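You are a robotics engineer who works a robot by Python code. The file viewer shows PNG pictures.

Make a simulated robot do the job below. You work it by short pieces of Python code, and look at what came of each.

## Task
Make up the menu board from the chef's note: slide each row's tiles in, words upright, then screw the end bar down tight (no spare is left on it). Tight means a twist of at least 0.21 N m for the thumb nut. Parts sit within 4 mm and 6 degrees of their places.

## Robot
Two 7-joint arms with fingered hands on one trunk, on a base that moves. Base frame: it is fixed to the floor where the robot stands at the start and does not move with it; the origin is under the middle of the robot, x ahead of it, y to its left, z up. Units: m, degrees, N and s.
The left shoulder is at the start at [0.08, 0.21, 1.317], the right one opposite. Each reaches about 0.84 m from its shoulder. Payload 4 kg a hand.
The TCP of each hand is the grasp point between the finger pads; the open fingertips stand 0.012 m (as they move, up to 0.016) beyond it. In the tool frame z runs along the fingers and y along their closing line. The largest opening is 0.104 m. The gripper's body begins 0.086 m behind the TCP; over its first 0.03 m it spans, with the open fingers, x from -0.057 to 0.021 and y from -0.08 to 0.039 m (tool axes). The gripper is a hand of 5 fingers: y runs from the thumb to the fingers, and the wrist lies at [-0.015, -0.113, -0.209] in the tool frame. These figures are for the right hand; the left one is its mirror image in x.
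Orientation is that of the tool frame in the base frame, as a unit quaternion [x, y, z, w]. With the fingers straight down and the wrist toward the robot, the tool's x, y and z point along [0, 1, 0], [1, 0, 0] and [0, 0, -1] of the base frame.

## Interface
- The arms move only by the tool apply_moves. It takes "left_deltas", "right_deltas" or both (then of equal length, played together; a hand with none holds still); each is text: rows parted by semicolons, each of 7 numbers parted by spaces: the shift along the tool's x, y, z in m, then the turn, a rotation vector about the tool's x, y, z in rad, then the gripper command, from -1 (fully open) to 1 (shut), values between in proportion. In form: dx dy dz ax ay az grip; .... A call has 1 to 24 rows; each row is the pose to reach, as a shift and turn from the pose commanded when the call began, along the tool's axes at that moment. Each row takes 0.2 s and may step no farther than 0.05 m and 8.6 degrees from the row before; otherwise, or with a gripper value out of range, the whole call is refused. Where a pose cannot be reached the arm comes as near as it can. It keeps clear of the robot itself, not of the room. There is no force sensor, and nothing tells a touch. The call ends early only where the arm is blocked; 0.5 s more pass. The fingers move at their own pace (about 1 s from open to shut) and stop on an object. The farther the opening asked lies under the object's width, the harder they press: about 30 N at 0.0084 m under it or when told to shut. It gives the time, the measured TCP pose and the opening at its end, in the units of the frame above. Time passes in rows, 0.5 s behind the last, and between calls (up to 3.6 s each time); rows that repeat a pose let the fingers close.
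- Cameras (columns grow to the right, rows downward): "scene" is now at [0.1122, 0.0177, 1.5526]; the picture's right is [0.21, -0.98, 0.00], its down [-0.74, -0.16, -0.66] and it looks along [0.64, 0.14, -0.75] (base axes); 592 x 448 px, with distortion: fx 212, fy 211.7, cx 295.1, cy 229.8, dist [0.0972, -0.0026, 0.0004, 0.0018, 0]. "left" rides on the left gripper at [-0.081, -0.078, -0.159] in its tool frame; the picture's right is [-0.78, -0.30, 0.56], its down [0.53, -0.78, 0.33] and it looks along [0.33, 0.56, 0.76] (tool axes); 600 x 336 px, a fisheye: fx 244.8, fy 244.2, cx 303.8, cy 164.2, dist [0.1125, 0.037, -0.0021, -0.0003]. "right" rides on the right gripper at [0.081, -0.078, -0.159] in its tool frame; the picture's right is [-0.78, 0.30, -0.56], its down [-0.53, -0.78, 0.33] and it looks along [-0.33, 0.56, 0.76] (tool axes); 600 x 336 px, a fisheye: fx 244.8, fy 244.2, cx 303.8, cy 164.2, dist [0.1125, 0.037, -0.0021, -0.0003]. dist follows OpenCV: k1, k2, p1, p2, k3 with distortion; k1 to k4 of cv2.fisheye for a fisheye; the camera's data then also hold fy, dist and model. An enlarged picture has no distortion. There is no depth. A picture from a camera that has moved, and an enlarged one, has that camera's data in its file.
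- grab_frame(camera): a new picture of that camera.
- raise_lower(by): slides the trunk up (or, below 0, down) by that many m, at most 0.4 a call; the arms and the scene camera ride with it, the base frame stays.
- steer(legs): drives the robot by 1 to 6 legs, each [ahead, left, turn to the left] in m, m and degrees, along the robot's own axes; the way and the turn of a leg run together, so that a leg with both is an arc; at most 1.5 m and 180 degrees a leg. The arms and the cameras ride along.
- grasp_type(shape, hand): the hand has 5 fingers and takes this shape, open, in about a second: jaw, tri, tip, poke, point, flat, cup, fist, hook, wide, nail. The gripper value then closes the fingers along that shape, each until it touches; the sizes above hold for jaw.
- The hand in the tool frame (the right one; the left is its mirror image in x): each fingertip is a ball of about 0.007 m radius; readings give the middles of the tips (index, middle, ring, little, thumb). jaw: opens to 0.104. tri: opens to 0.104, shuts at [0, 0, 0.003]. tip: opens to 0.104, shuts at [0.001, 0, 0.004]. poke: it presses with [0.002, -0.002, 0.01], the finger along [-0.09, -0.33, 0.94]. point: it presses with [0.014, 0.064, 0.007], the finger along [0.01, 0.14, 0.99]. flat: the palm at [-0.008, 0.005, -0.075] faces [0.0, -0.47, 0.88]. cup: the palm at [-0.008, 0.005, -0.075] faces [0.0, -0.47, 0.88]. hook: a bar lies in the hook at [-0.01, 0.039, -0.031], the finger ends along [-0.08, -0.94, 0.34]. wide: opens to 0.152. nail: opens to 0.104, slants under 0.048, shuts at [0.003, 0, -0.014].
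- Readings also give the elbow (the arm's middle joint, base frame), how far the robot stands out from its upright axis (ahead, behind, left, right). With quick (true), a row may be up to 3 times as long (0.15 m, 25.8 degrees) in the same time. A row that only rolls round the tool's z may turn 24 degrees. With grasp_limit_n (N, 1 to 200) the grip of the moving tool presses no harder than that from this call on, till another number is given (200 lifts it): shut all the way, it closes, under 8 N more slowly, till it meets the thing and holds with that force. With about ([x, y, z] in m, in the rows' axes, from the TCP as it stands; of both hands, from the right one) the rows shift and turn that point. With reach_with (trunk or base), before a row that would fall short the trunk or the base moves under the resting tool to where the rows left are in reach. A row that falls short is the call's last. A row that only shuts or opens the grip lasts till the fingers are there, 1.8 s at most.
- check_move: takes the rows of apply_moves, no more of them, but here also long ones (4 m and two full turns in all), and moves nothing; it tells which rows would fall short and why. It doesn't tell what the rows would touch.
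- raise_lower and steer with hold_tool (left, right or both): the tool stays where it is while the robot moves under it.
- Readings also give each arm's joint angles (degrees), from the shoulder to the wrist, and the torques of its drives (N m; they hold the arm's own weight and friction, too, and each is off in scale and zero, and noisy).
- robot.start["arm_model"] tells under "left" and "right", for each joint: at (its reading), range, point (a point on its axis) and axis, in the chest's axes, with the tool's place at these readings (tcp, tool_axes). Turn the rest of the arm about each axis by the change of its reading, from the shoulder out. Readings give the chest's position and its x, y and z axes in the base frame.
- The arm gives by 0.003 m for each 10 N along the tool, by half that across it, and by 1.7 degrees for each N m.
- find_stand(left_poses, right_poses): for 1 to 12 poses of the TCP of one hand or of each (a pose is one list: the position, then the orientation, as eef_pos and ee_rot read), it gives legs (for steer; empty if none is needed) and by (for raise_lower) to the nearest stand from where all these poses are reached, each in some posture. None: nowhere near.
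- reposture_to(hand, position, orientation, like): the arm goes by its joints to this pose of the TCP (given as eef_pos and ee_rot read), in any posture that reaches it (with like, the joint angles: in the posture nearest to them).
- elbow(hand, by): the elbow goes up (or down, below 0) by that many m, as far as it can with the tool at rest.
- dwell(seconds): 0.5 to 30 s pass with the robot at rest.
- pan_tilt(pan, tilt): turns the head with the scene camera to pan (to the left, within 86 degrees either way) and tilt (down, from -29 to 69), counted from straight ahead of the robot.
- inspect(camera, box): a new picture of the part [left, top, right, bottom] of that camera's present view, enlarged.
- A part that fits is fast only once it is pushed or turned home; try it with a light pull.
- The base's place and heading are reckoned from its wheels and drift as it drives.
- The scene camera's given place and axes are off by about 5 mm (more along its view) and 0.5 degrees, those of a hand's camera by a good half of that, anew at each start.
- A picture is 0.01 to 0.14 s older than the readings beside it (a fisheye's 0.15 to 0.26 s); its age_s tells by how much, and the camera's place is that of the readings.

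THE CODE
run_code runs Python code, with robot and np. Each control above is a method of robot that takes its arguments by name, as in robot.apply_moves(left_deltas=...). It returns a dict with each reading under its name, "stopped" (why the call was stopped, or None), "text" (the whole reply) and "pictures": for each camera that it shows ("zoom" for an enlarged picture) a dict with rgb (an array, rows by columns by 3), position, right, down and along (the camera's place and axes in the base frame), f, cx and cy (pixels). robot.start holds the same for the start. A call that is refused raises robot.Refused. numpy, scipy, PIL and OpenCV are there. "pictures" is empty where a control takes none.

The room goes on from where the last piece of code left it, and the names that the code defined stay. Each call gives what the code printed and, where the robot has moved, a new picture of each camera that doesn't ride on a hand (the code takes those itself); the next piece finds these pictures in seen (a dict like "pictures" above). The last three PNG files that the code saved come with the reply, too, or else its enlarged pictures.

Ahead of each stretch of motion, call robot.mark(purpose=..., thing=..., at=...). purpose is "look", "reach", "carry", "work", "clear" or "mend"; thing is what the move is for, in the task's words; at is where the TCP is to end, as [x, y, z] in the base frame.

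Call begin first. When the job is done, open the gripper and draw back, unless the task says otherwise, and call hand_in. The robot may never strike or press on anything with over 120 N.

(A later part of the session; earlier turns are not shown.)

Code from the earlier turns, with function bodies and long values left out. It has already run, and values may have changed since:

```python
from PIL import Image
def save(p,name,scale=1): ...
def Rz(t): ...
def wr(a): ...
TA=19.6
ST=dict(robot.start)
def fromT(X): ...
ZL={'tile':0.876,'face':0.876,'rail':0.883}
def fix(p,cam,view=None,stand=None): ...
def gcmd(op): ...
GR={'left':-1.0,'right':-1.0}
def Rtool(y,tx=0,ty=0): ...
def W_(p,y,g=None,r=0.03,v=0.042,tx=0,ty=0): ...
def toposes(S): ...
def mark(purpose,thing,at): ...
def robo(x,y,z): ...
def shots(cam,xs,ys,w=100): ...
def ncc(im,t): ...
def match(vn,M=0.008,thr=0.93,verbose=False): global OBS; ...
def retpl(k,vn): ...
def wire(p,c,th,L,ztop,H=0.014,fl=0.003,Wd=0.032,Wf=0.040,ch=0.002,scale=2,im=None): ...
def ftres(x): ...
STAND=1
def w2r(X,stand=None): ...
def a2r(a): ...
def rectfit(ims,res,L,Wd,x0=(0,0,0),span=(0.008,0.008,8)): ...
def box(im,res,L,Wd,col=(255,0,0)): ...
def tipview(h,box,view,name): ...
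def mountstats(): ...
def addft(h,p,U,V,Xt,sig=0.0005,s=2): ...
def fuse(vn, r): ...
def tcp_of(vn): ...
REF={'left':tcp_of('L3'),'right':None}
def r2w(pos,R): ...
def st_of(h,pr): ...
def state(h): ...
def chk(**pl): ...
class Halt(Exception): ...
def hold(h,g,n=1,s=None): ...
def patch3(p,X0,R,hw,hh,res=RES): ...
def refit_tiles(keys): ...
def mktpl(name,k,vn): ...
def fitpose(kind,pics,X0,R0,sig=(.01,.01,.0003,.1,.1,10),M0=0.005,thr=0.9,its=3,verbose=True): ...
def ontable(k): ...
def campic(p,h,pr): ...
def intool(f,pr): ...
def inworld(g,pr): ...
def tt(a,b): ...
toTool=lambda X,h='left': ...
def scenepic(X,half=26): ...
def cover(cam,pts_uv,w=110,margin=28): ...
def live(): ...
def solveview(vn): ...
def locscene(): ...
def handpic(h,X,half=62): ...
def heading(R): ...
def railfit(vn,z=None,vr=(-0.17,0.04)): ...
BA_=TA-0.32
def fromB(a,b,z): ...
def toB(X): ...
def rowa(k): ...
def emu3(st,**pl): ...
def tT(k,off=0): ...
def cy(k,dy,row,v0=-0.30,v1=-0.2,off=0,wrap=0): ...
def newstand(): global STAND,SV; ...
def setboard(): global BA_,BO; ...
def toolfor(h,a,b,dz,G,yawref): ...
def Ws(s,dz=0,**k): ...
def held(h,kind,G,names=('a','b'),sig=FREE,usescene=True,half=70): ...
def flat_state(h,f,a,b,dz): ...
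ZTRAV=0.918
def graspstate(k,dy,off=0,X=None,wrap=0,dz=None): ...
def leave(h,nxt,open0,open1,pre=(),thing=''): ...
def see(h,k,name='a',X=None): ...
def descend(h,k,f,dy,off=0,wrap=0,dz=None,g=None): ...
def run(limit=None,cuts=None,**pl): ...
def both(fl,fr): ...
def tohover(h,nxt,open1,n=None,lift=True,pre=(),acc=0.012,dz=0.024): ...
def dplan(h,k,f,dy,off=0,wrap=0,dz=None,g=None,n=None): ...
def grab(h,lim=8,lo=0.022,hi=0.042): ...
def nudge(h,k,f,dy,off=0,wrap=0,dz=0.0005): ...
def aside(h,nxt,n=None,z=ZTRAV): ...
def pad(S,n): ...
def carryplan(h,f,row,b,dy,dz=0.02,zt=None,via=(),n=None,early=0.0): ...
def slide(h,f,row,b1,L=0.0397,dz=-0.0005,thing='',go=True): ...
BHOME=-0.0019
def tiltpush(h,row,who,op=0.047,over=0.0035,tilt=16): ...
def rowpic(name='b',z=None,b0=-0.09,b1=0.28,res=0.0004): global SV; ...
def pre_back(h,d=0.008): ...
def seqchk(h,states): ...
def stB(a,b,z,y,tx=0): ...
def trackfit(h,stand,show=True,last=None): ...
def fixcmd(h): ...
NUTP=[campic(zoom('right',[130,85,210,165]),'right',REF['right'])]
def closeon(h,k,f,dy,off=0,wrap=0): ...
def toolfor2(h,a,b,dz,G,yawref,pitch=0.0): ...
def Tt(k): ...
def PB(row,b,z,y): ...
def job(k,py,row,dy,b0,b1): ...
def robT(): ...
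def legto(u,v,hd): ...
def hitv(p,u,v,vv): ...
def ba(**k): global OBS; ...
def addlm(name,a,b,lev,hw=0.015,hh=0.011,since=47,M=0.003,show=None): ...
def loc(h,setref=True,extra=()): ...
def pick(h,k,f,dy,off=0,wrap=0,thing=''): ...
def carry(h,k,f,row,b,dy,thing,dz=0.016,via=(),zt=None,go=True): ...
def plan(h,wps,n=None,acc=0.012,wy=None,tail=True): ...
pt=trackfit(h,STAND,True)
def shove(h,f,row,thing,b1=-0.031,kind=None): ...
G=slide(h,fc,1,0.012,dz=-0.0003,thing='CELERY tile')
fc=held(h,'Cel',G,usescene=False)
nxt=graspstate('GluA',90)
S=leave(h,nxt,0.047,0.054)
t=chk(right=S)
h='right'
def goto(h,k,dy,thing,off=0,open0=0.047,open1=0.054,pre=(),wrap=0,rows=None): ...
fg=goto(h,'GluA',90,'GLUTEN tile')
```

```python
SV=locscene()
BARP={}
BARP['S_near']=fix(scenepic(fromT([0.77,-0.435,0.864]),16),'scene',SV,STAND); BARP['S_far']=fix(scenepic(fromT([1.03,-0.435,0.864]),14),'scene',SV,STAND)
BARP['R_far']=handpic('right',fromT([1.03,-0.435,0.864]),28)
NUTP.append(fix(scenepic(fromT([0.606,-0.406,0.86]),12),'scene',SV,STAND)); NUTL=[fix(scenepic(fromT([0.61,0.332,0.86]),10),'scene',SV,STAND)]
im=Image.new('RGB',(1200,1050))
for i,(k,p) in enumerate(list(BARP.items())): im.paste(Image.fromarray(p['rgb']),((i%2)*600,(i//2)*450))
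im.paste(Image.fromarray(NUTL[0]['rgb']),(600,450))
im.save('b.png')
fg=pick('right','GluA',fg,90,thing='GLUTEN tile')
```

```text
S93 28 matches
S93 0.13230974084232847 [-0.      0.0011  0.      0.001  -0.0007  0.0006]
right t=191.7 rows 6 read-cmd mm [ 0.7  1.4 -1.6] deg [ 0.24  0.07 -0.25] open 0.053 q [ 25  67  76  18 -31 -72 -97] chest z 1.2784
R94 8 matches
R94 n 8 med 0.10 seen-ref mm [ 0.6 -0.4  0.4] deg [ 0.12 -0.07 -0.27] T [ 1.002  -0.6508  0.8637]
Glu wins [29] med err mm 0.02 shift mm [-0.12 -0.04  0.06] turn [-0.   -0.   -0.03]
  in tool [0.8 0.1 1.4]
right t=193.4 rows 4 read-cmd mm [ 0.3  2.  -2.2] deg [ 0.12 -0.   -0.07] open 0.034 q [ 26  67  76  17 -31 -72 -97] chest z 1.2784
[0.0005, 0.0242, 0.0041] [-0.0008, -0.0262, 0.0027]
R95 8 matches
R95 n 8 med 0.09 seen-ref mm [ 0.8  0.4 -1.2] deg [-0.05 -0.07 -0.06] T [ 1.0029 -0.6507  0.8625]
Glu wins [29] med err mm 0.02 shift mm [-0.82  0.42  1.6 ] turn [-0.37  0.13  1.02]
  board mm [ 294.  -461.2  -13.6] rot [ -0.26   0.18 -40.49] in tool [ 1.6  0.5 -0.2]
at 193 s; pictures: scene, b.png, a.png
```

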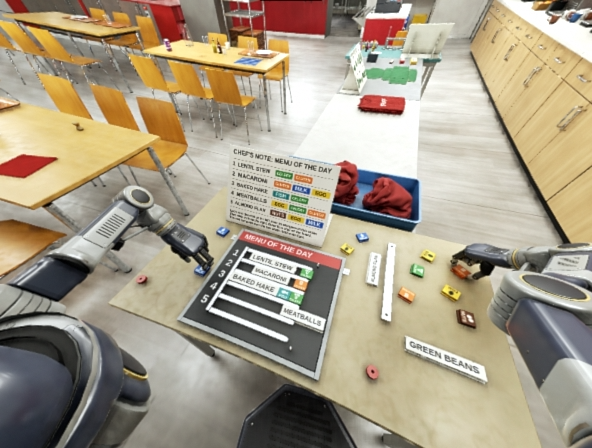

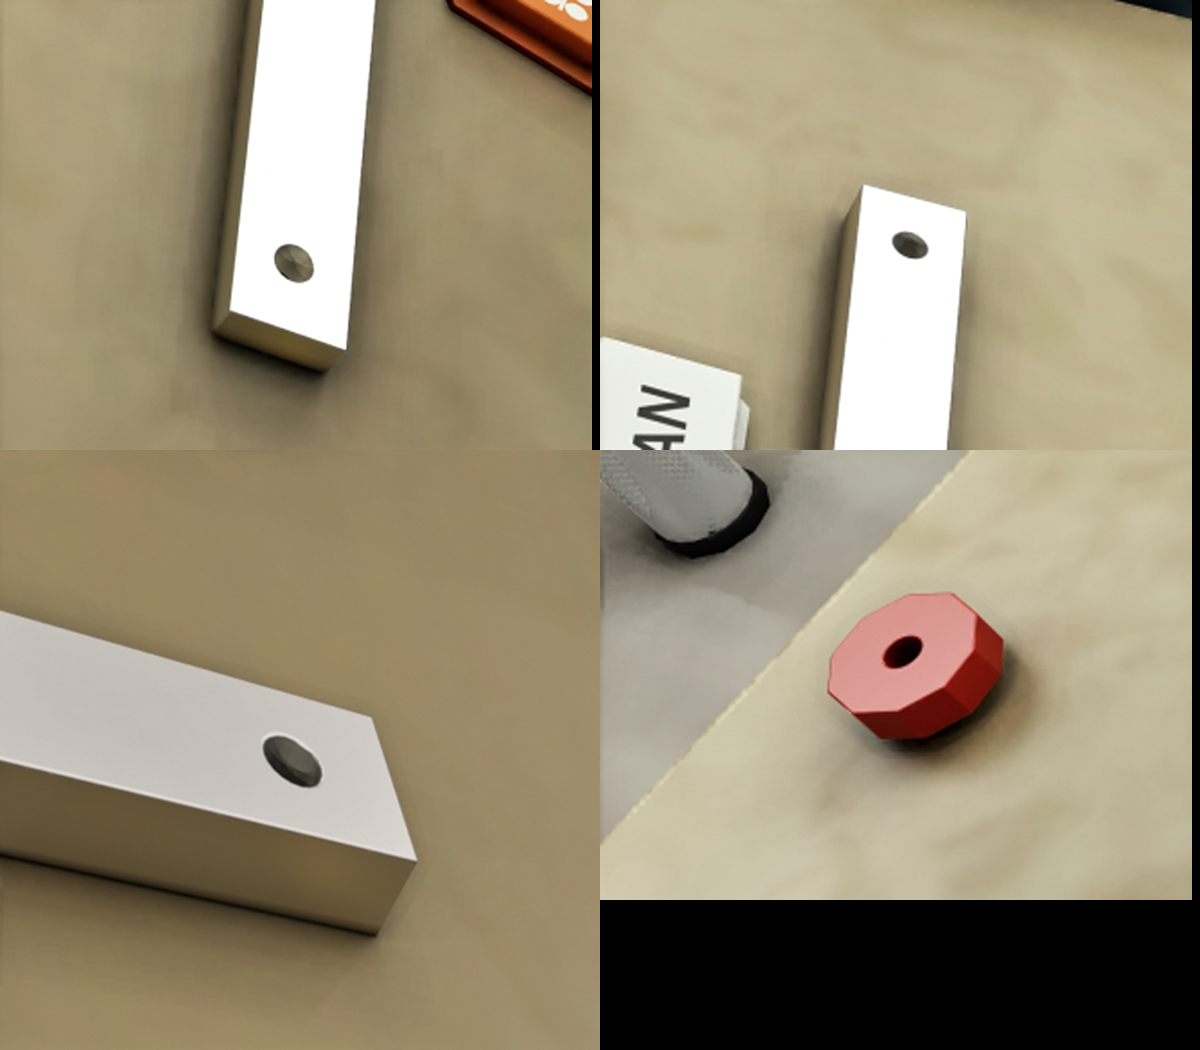

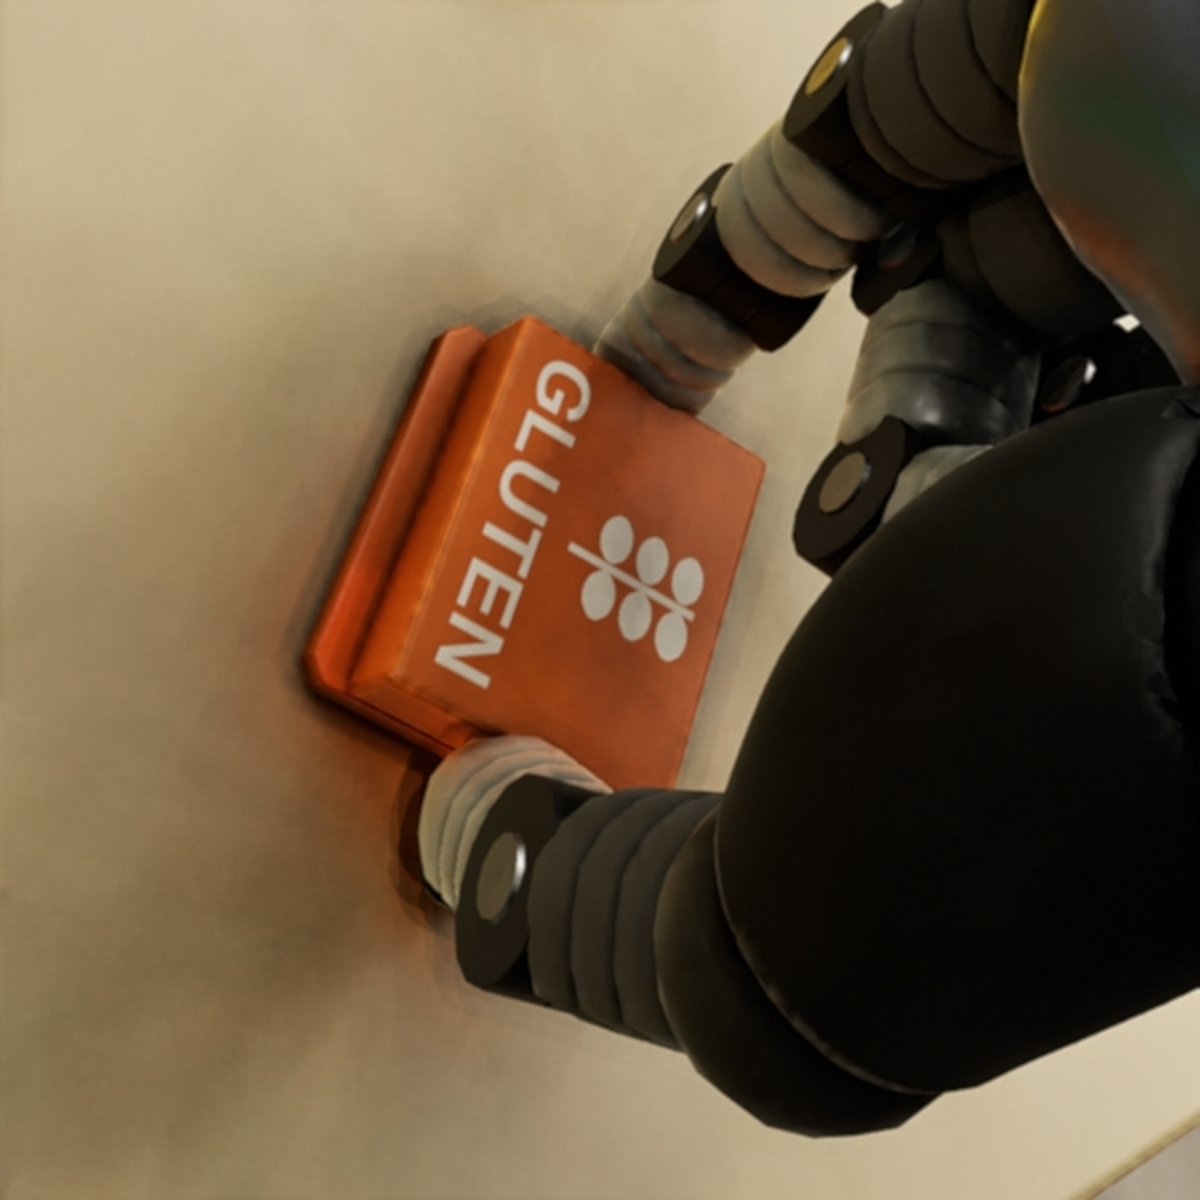

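```python
h='right'
fg=carry(h,'GluA',fg,1,-0.048,90,'GLUTEN tile')
print(ST['right_fingertips'])
loc('left')
X=REF[h][0]+[0,0,0.01]
pL=handpic('left',X,26); pS=fix(scenepic(X,20),'scene',SV,STAND)
im=Image.new('RGB',(1200,600)); im.paste(Image.fromarray(pL['rgb']),(0,0)); im.paste(Image.fromarray(pS['rgb']),(600,0)); im.save('c.png')
```

```text
19 every row is in reach
right t=198.2 rows 19 read-cmd mm [-1.9 -0.8 -1.1] deg [ 0.39  0.07 -0.21] open 0.0352 q [ -59   58   91   80  -22  -94 -106] chest z 1.2796
R96 12 matches
R96 n 12 med 0.10 seen-ref mm [-1.  -0.5 -0.9] deg [ 0.23 -0.06 -0.16] T [ 0.8026 -0.2358  0.8918]
Glu wins [29] med err mm 0.01 shift mm [ 0.5  -0.18  0.2 ] turn [ 0.32 -0.24 -0.68]
  board mm [ 91.4 -48.3  15.3] rot [ 0.38 -0.4  -0.44] in tool [1.1 0.4 0.1]
0.0352
[[0.0005, 0.0242, 0.0041], [-0.0074, -0.0019, -0.058], [-0.0253, -0.0056, -0.0654], [-0.0377, -0.0043, -0.0706], [-0.0008, -0.0262, 0.0027]]
L97 13 matches
L97 n 13 med 0.12 seen-ref mm [-1.4  1.   0.4] deg [-0.   -0.04 -0.01] T [0.696  0.165  0.9197]
at 198 s; pictures: scene, a.png, b.png, c.png
```

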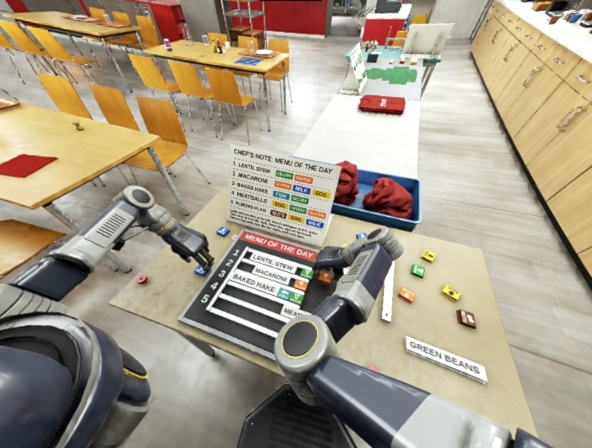

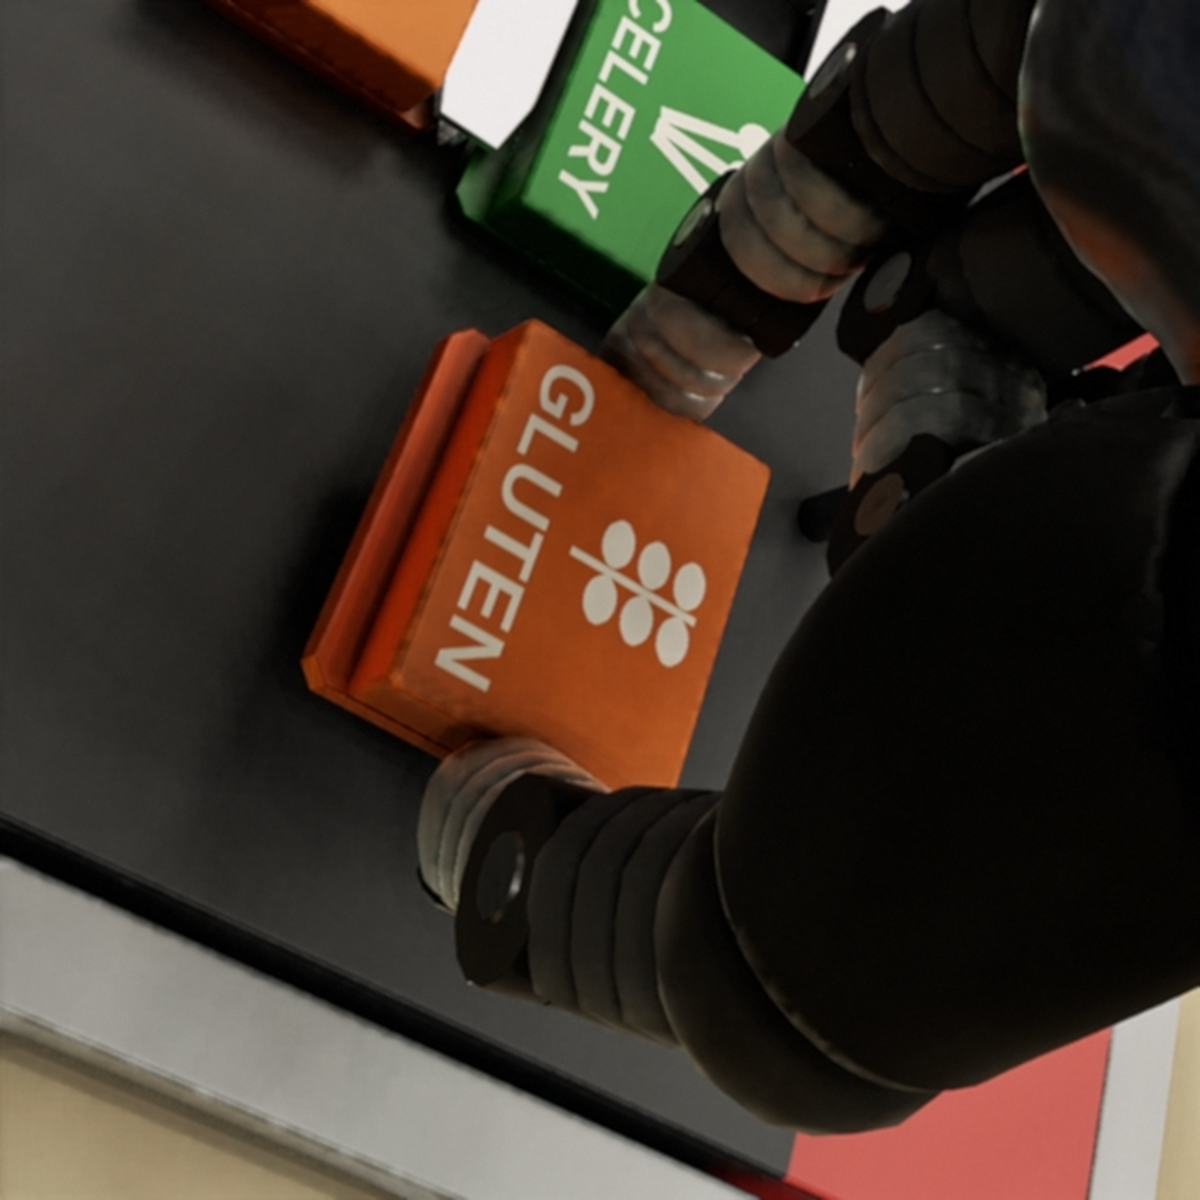

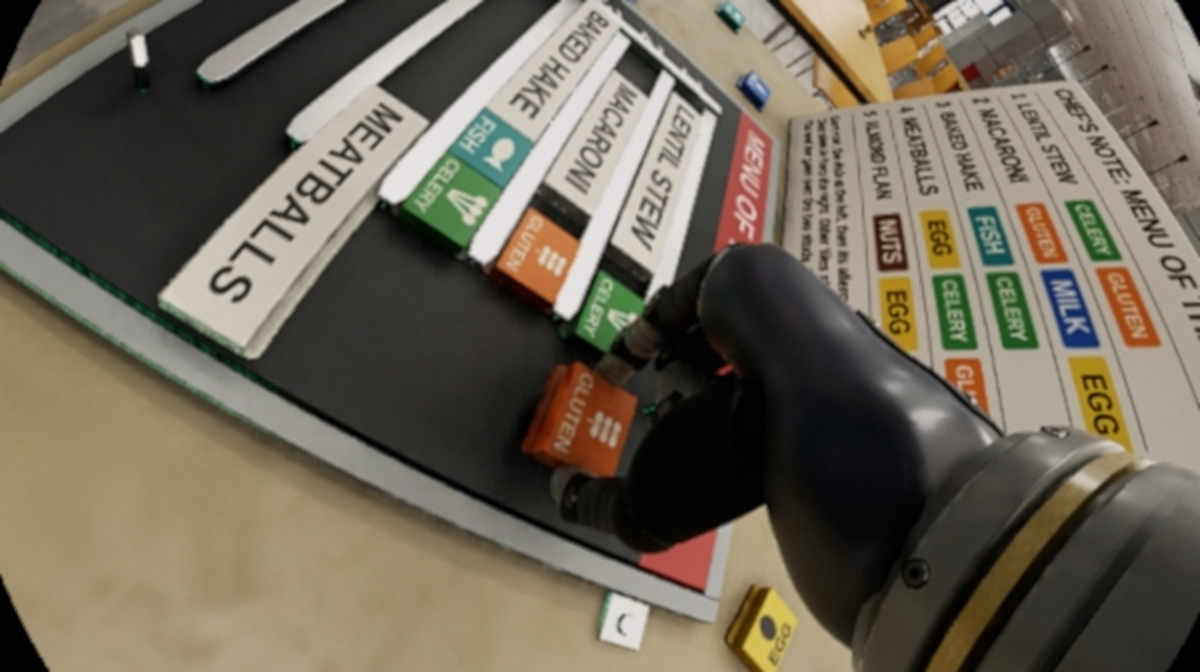

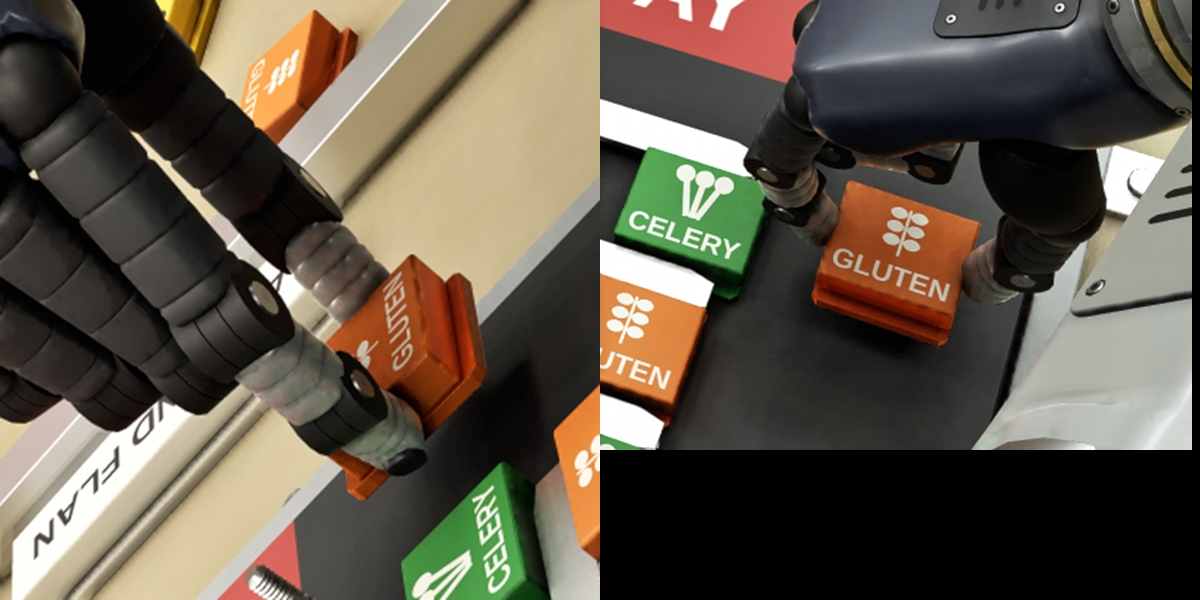

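```python
h='right'
G=slide(h,fg,1,-0.011,dz=-0.0002,thing='GLUTEN tile')
fg=held(h,'Glu',G,usescene=False); print(ST['right_opening'],ST['right_joint torques'])
def tiltpush(h,row,who,op=0.047,over=0.0035,tilt=16):
    s=state(h); sg=1 if who=='fingers' else -1; o=op/2+0.0072
    pt=np.array([0,sg*o,0.004 if sg>0 else 0.003]); rad=0.007 if sg>0 else 0.0085
    yaw=BA_+90*round(wr(s[3]-BA_)/90); yaw=s[3]+wr(yaw-s[3])
    b0=toB(REF[h][0]+REF[h][1]@pt)[1]; hz=ZL['face']+(0.0097 if sg>0 else 0.0106)
    def at(b,tx,z=hz): R=Rtool(yaw,tx); return np.r_[fromB(rowa(row),b,z)-R@pt,yaw,tx,0,0]
    g=GR[h]; GR[h]=gcmd(op)
    S=plan(h,[Ws(at(b0,sg*tilt/2),r=0.002,v=0.03),Ws(at(b0,sg*tilt),r=0.003,v=0.03),Ws(at(BHOME-rad-0.006,sg*tilt),r=0.003,v=0.012),Ws(at(BHOME-rad+over,sg*tilt),v=0.005)],acc=0.012); GR[h]=g
    return np.vstack([hold(h,gcmd(op)),S])
S=tiltpush(h,1,'thumb'); print(len(S),chk(right=S)); print(np.array([np.r_[toB(s[:3])*1e3,s[3:]] for s in S]).round(1))
```

```text
9 every row is in reach
right t=200.1 rows 9 read-cmd mm [ 1.8 -0.4  1.3] deg [-0.29  0.13 -0.05] open 0.0353 q [ -60   59   91   74  -23  -87 -102] chest z 1.2793
R98 12 matches
R98 n 12 med 0.11 seen-ref mm [ 1.  -1.4  1.1] deg [-0.47  0.05  0.03] T [ 0.804  -0.2001  0.8773]
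Glu wins [29] med err mm 0.01 shift mm [-0.14 -0.31 -0.03] turn [-0.22  0.51  0.07]
  board mm [ 92.5 -12.9   0.8] rot [ 0.11  0.14 -0.4 ] in tool [1.2 0.1 0.1]
0.0353 [0.42, 14.32, -3.75, 1.29, 1.59, 0.12, -0.01]
13 every row is in reach
[[ 93.7 -13.  877.3 108.6  -0.3  -0.5   0.1]
 [ 93.5 -13.1 878.1 108.7  -1.5  -0.5   0.1]
 [ 92.8 -13.4 880.  109.   -4.6  -0.2   0.1]
 [ 92.1 -13.9 882.8 109.3  -9.2   0.    0.1]
 [ 92.1 -14.6 884.9 109.3 -13.3   0.    0.1]
 [ 92.1 -14.9 886.1 109.3 -15.6   0.    0.1]
 [ 92.1  -6.3 886.3 109.3 -16.    0.    0.1]
 [ 92.1   4.8 886.3 109.3 -16.    0.    0.1]
 [ 92.1  13.  886.3 109.3 -16.    0.    0.1]
 [ 92.1  17.6 886.3 109.3 -16.    0.    0.1]
 [ 92.1  21.1 886.3 109.3 -16.    0.    0.1]
 [ 92.1  21.7 886.3 109.3 -16.    0.    0.1]
 [ 92.1  21.8 886.3 109.3 -16.    0.    0.1]]
at 200 s; pictures: scene, a.png
```

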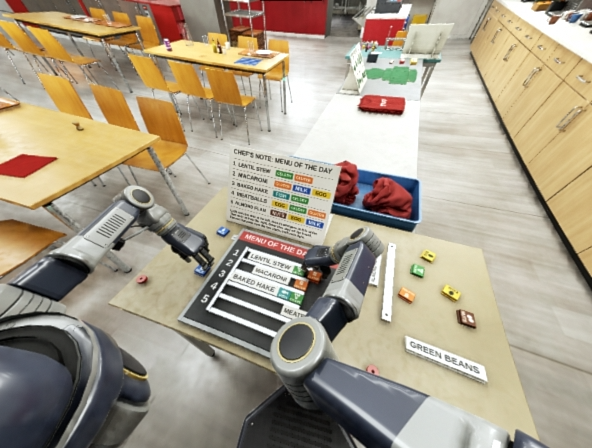

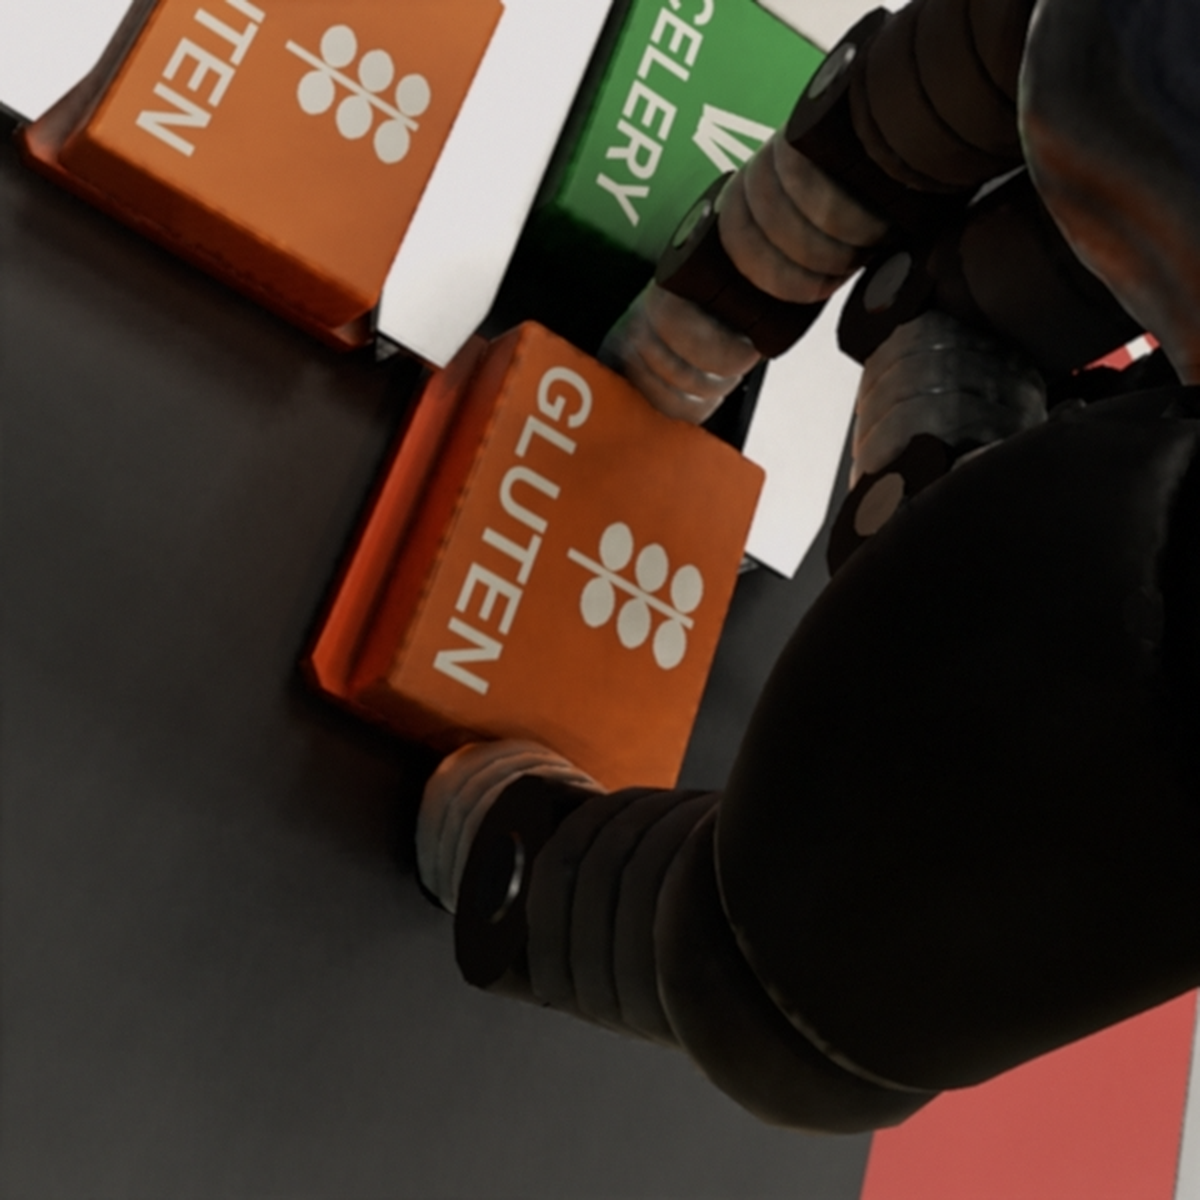

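```python
h='right'
mark('work','row 1 tiles',S[-1][:3]); run(right=S); print(ST['right_joint torques'],ST['right_fingertips'][4])
def checkhome(h,row,kind):
    loc(h); X=fromB(rowa(row),0.018,ZL['top']); ph=handpic(h,X,70); save(ph,'a.png',2)
    f=fitpose(kind,[ph],X,Rz(np.radians(BA_)),sig=(.01,.01,.0004,.1,.1,10),M0=0.005)
    if f: print('last tile centre',(toB(f[0])*1e3).round(1),'trailing face',round(toB(f[0])[1]*1e3-19.85,1))
    save(robot.grab_frame(camera=h)['pictures'][h],'b.png',2)
checkhome(h,1,'Glu')
```

```text
right t=204.0 rows 13 read-cmd mm [0.2 1.3 0.3] deg [-0.    0.02  0.12] open 0.049 q [ -58   59   97   72  -10  -90 -109] chest z 1.2801
[-0.26, 14.21, -2.95, 0.48, 1.66, -0.42, -0.01] [-0.0008, -0.0345, 0.0024]
R99 10 matches
R99 n 10 med 0.12 seen-ref mm [-0.3  0.8 -0.3] deg [ 0.02 -0.06  0.24] T [ 0.8026 -0.1644  0.8859]
Glu wins [29] med err mm 0.02 shift mm [-0.34  0.28 -0.21] turn [-0.    0.01  0.32]
last tile centre [ 91.7  18.3 876.1] trailing face -1.6
at 204 s; pictures: scene, a.png, b.png
```

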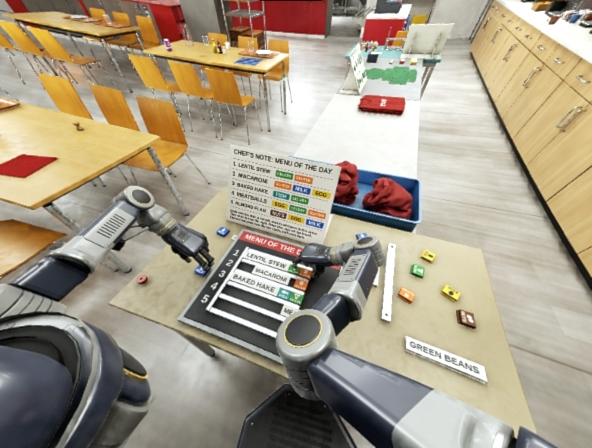

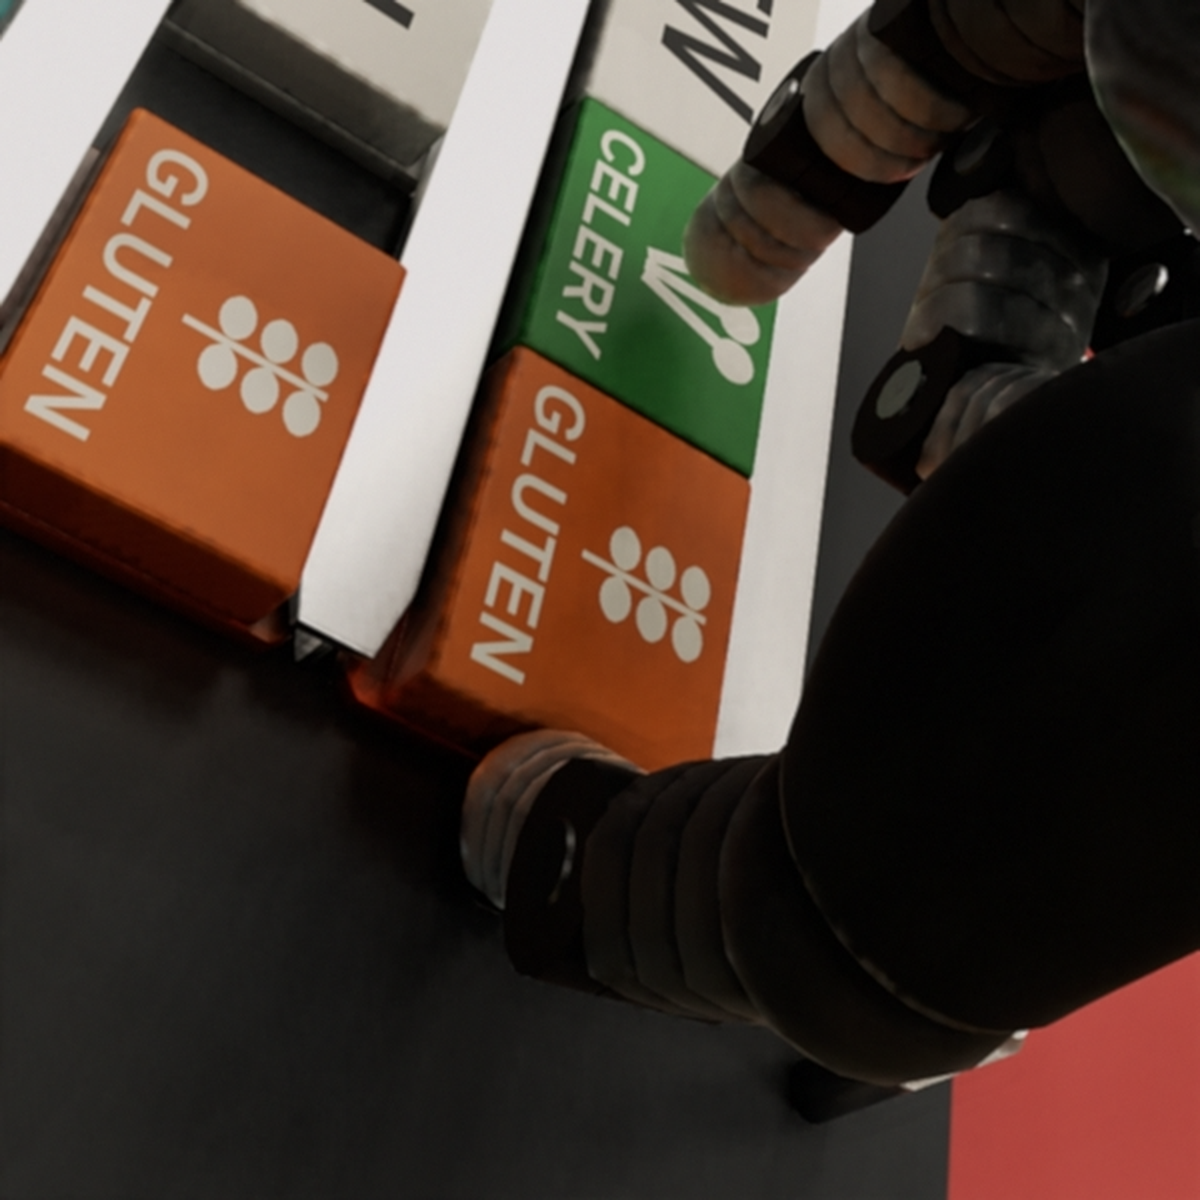

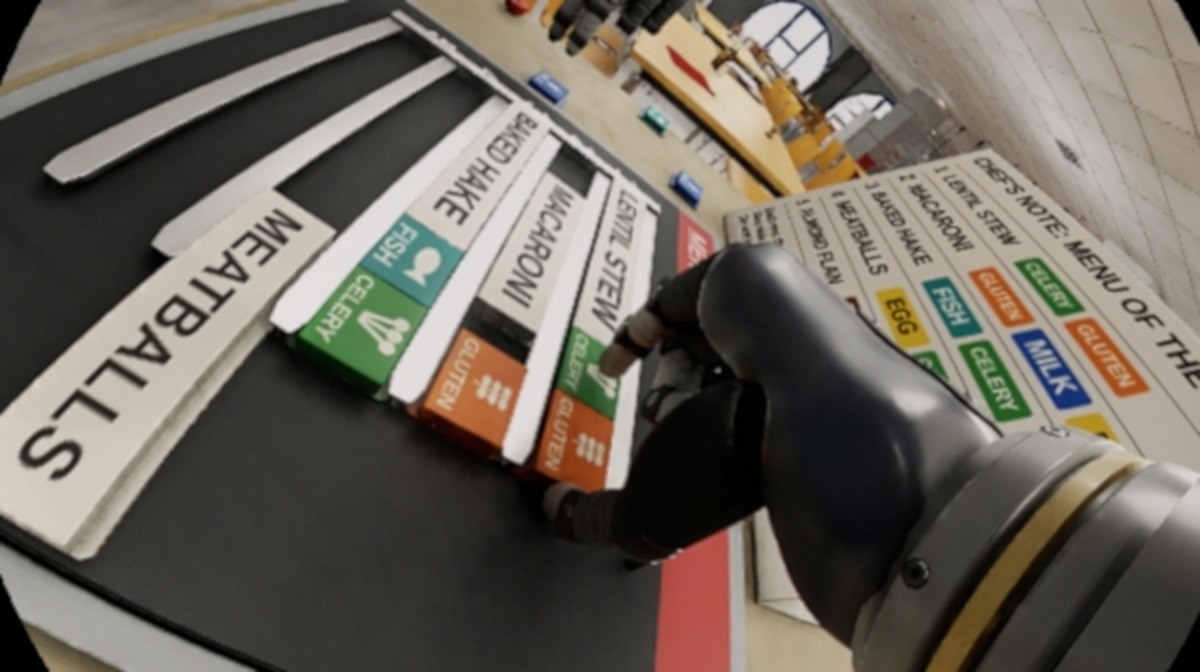

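```python
def noteclear(h,S):
    m=-1 if h=='left' else 1
    P_=[(x*m,y,z,0) for x in (-0.058,-0.02,0.024) for y in (-0.068,0,0.068) for z in (-0.1,-0.065,-0.03)]+[(0.081*m,-0.078,-0.159,0.025),(-0.015*m,-0.113,-0.209,0.06),(-0.015*m,-0.05,-0.14,0.055),(0,0.04,0.005,0.008)]
    P_=np.array(P_); o=np.array([0.942,-0.19,0.85]); e=np.array([1.108-0.942,0,1.103-0.85]); L=np.linalg.norm(e); e/=L; best=9
    for s in S:
        X=(s[:3]+P_[:,:3]@Rtool(*s[3:6]).T)@Rz(np.radians(-TA)).T-o
        q=np.outer(np.clip(X@e,0,L),e); q[:,1]=np.clip(X[:,1],0,0.425); best=min(best,(np.linalg.norm(X-q,axis=1)-P_[:,3]).min())
    return round(best,3)
def goto(h,k,dy,thing,off=0,open0=0.047,open1=0.054,pre=(),wrap=0):
    REF[h]=(REF[h][0],fixcmd(h)[1])
    nxt=graspstate(k,dy,off,wrap=wrap)
    S=leave(h,nxt,open0,open1,pre=pre) if open0 else tohover(h,nxt,open1,pre=pre)
    t=chk(**{h:S}); c=noteclear(h,S); print(len(S),t,'note gap',c); assert 'every' in t and c>0.012
    mark('reach',thing,nxt[:3]); run(cuts=[0,max(1,len(S)-24),len(S)] if len(S)>24 else None,**{h:S})
    f=see(h,k); save(robot.grab_frame(camera=h)['pictures'][h],'b.png',2); return f
fk=goto('right','MilkA',0,'MILK tile',off=0.007,open0=None,open1=0.048,pre=pre_back('right'))
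```

```text
17 every row is in reach note gap 0.02
right t=207.6 rows 17 read-cmd mm [ 0.6  1.6 -0.5] deg [0.01 0.08 0.22] open 0.0478 q [-24  68  85  40 -40 -52 -57] chest z 1.2762
R100 2 matches
R100 n 2 med 0.05 seen-ref mm [-1.2  1.8  0.4] deg [-0.04  0.13  0.3 ] T [ 1.0449 -0.3307  0.887 ]
Milk wins [26] med err mm 0.02 shift mm [-1.29 -2.45 -0.14] turn [0.   0.   0.37]
  in tool [ 4.6 -1.3 24.4]
at 208 s; pictures: scene, a.png, b.png
```

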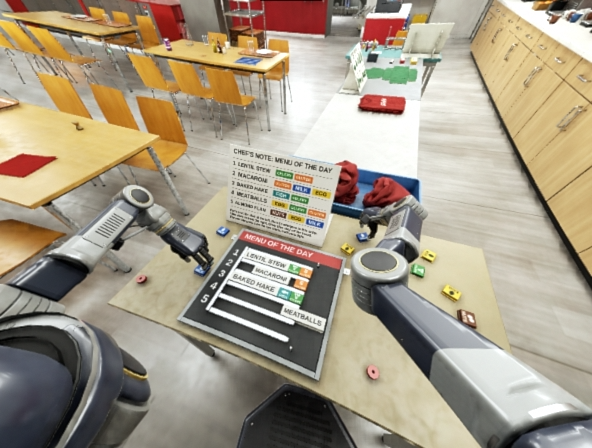

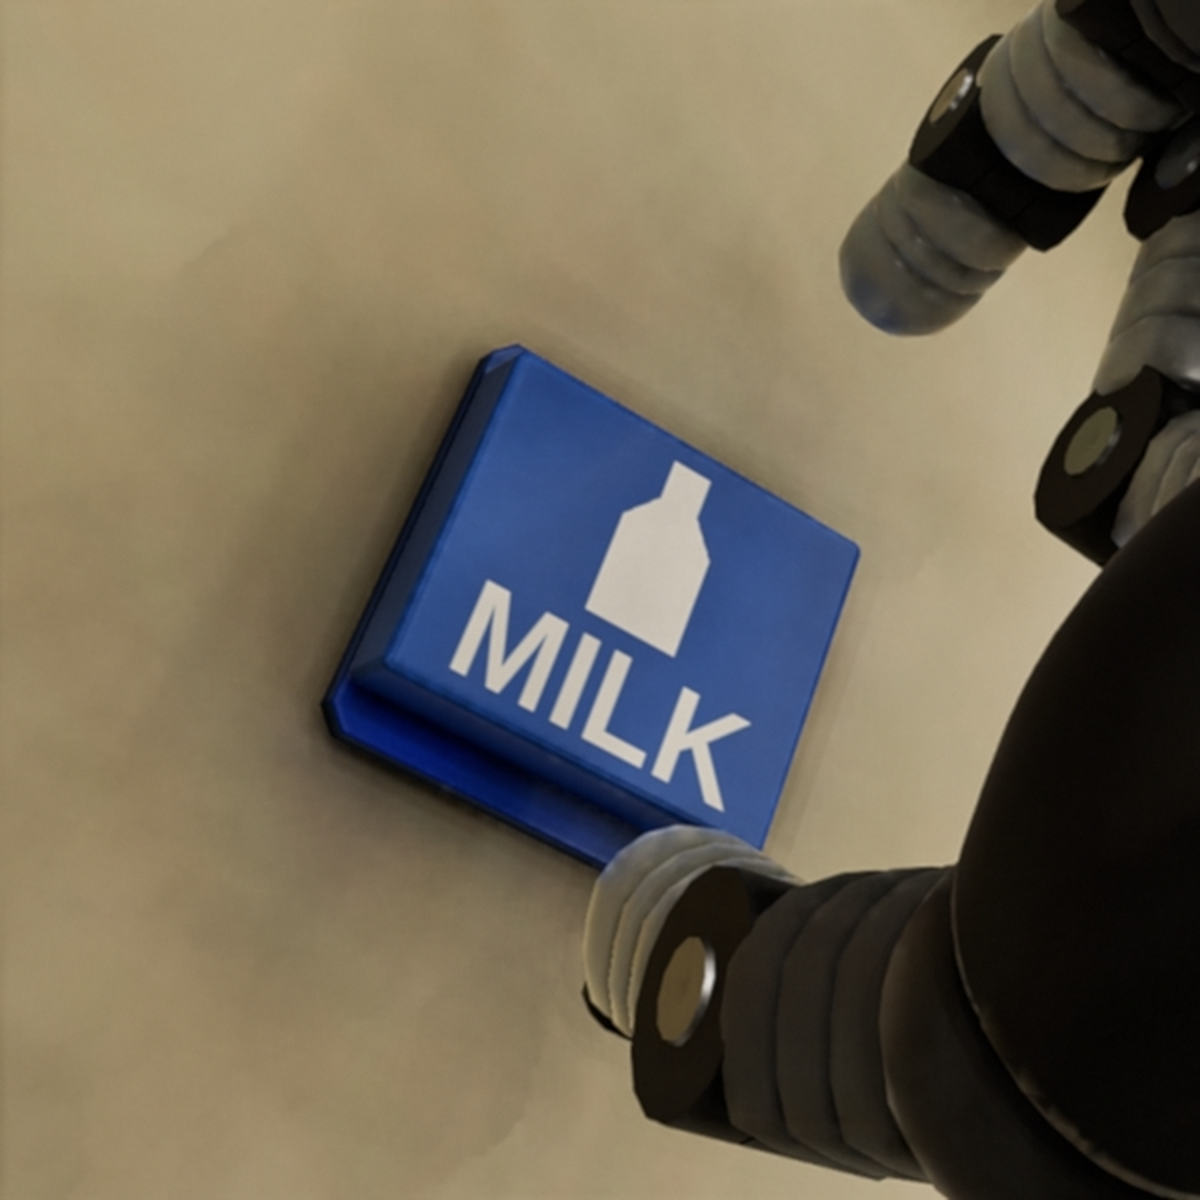

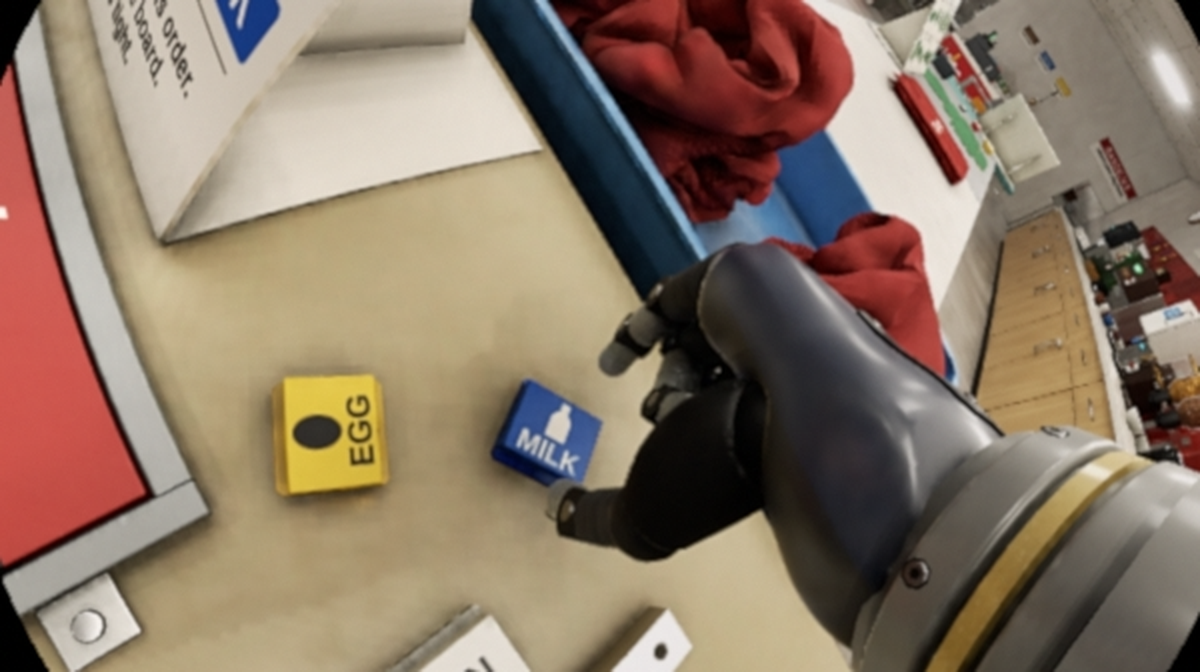

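```python
h='right'
fk=pick(h,'MilkA',fk,0,off=0.007,thing='MILK tile')
print(ST['right_opening'])
S=carry(h,'MilkA',fk,2,-0.032,0,'MILK tile',go=False); print(noteclear(h,S))
```

```text
right t=208.9 rows 6 read-cmd mm [ 2.2  3.5 -0.6] deg [0.   0.04 0.11] open 0.0482 q [-22  66  85  37 -39 -49 -58] chest z 1.2763
R101 2 matches
R101 n 2 med 0.06 seen-ref mm [-1.2  1.5  1.8] deg [-0.11  0.06  0.17] T [ 1.0451 -0.3337  0.865 ]
Milk wins [26] med err mm 0.06 shift mm [-0.33  0.59 -0.61] turn [ 0.03  0.02 -0.07]
  in tool [ 7.6 -0.3  1.7]
right t=211.1 rows 4 read-cmd mm [2.  2.5 0.3] deg [ 0.   -0.07  0.15] open 0.0282 q [-22  66  85  36 -39 -48 -58] chest z 1.2763
[-0.0002, 0.0209, 0.0046] [-0.0011, -0.0206, 0.0027]
R102 1 matches
R102 n 1 med 0.03 seen-ref mm [-0.7  2.   0.9] deg [-0.11 -0.03  0.18] T [ 1.0457 -0.3334  0.8641]
Milk wins [26] med err mm 0.02 shift mm [ 1.3  -1.27 -0.04] turn [-0.36  0.57  0.55]
  board mm [ 333.5 -141.4  -14.8] rot [-0.49  0.48 33.25] in tool [6.3 1.  1.7]
0.0282
15 every row is in reach
0.06
at 211 s; pictures: scene, a.png
```

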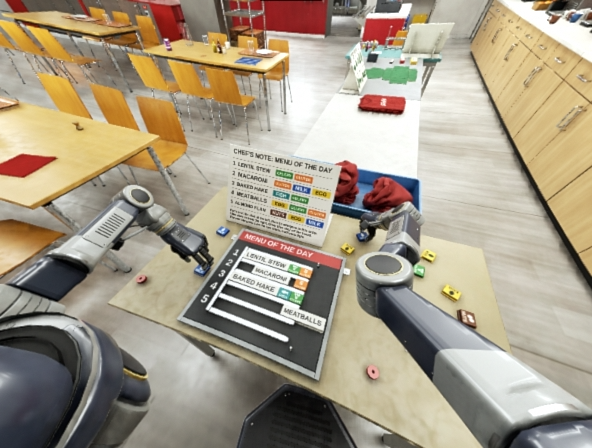

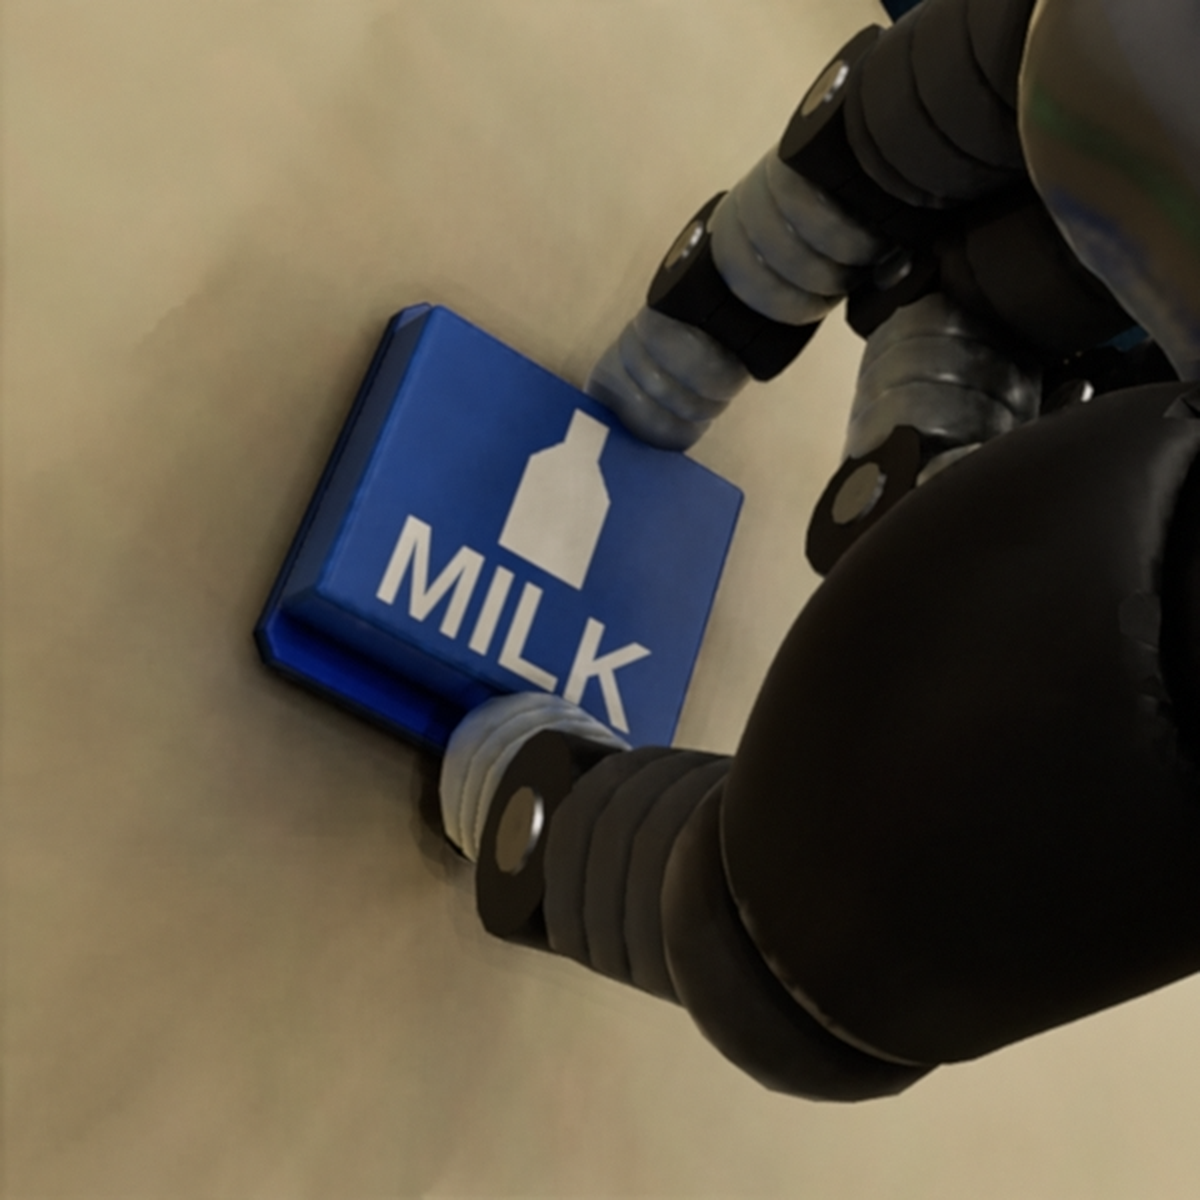

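```python
fk=carry('right','MilkA',fk,2,-0.032,0,'MILK tile',dz=0.015)
```

```text
15 every row is in reach
right t=214.4 rows 15 read-cmd mm [-1.1  1.   0.1] deg [ 0.15 -0.02 -0.2 ] open 0.0281 q [-98  71 112  97 -68 -34   3] chest z 1.2782
R103 8 matches
R103 n 8 med 0.08 seen-ref mm [-1.8  0.6  1.4] deg [ 0.07 -0.05 -0.16] T [ 0.7537 -0.2239  0.8949]
Milk wins [26] med err mm 0.03 shift mm [0.06 0.39 0.54] turn [-1.05  0.54 -0.36]
  board mm [ 44.6 -30.4  16.9] rot [-1.21  0.5  -0.29] in tool [6.7 1.  1.7]
0.0281
at 214 s; pictures: scene, a.png, b.png
```

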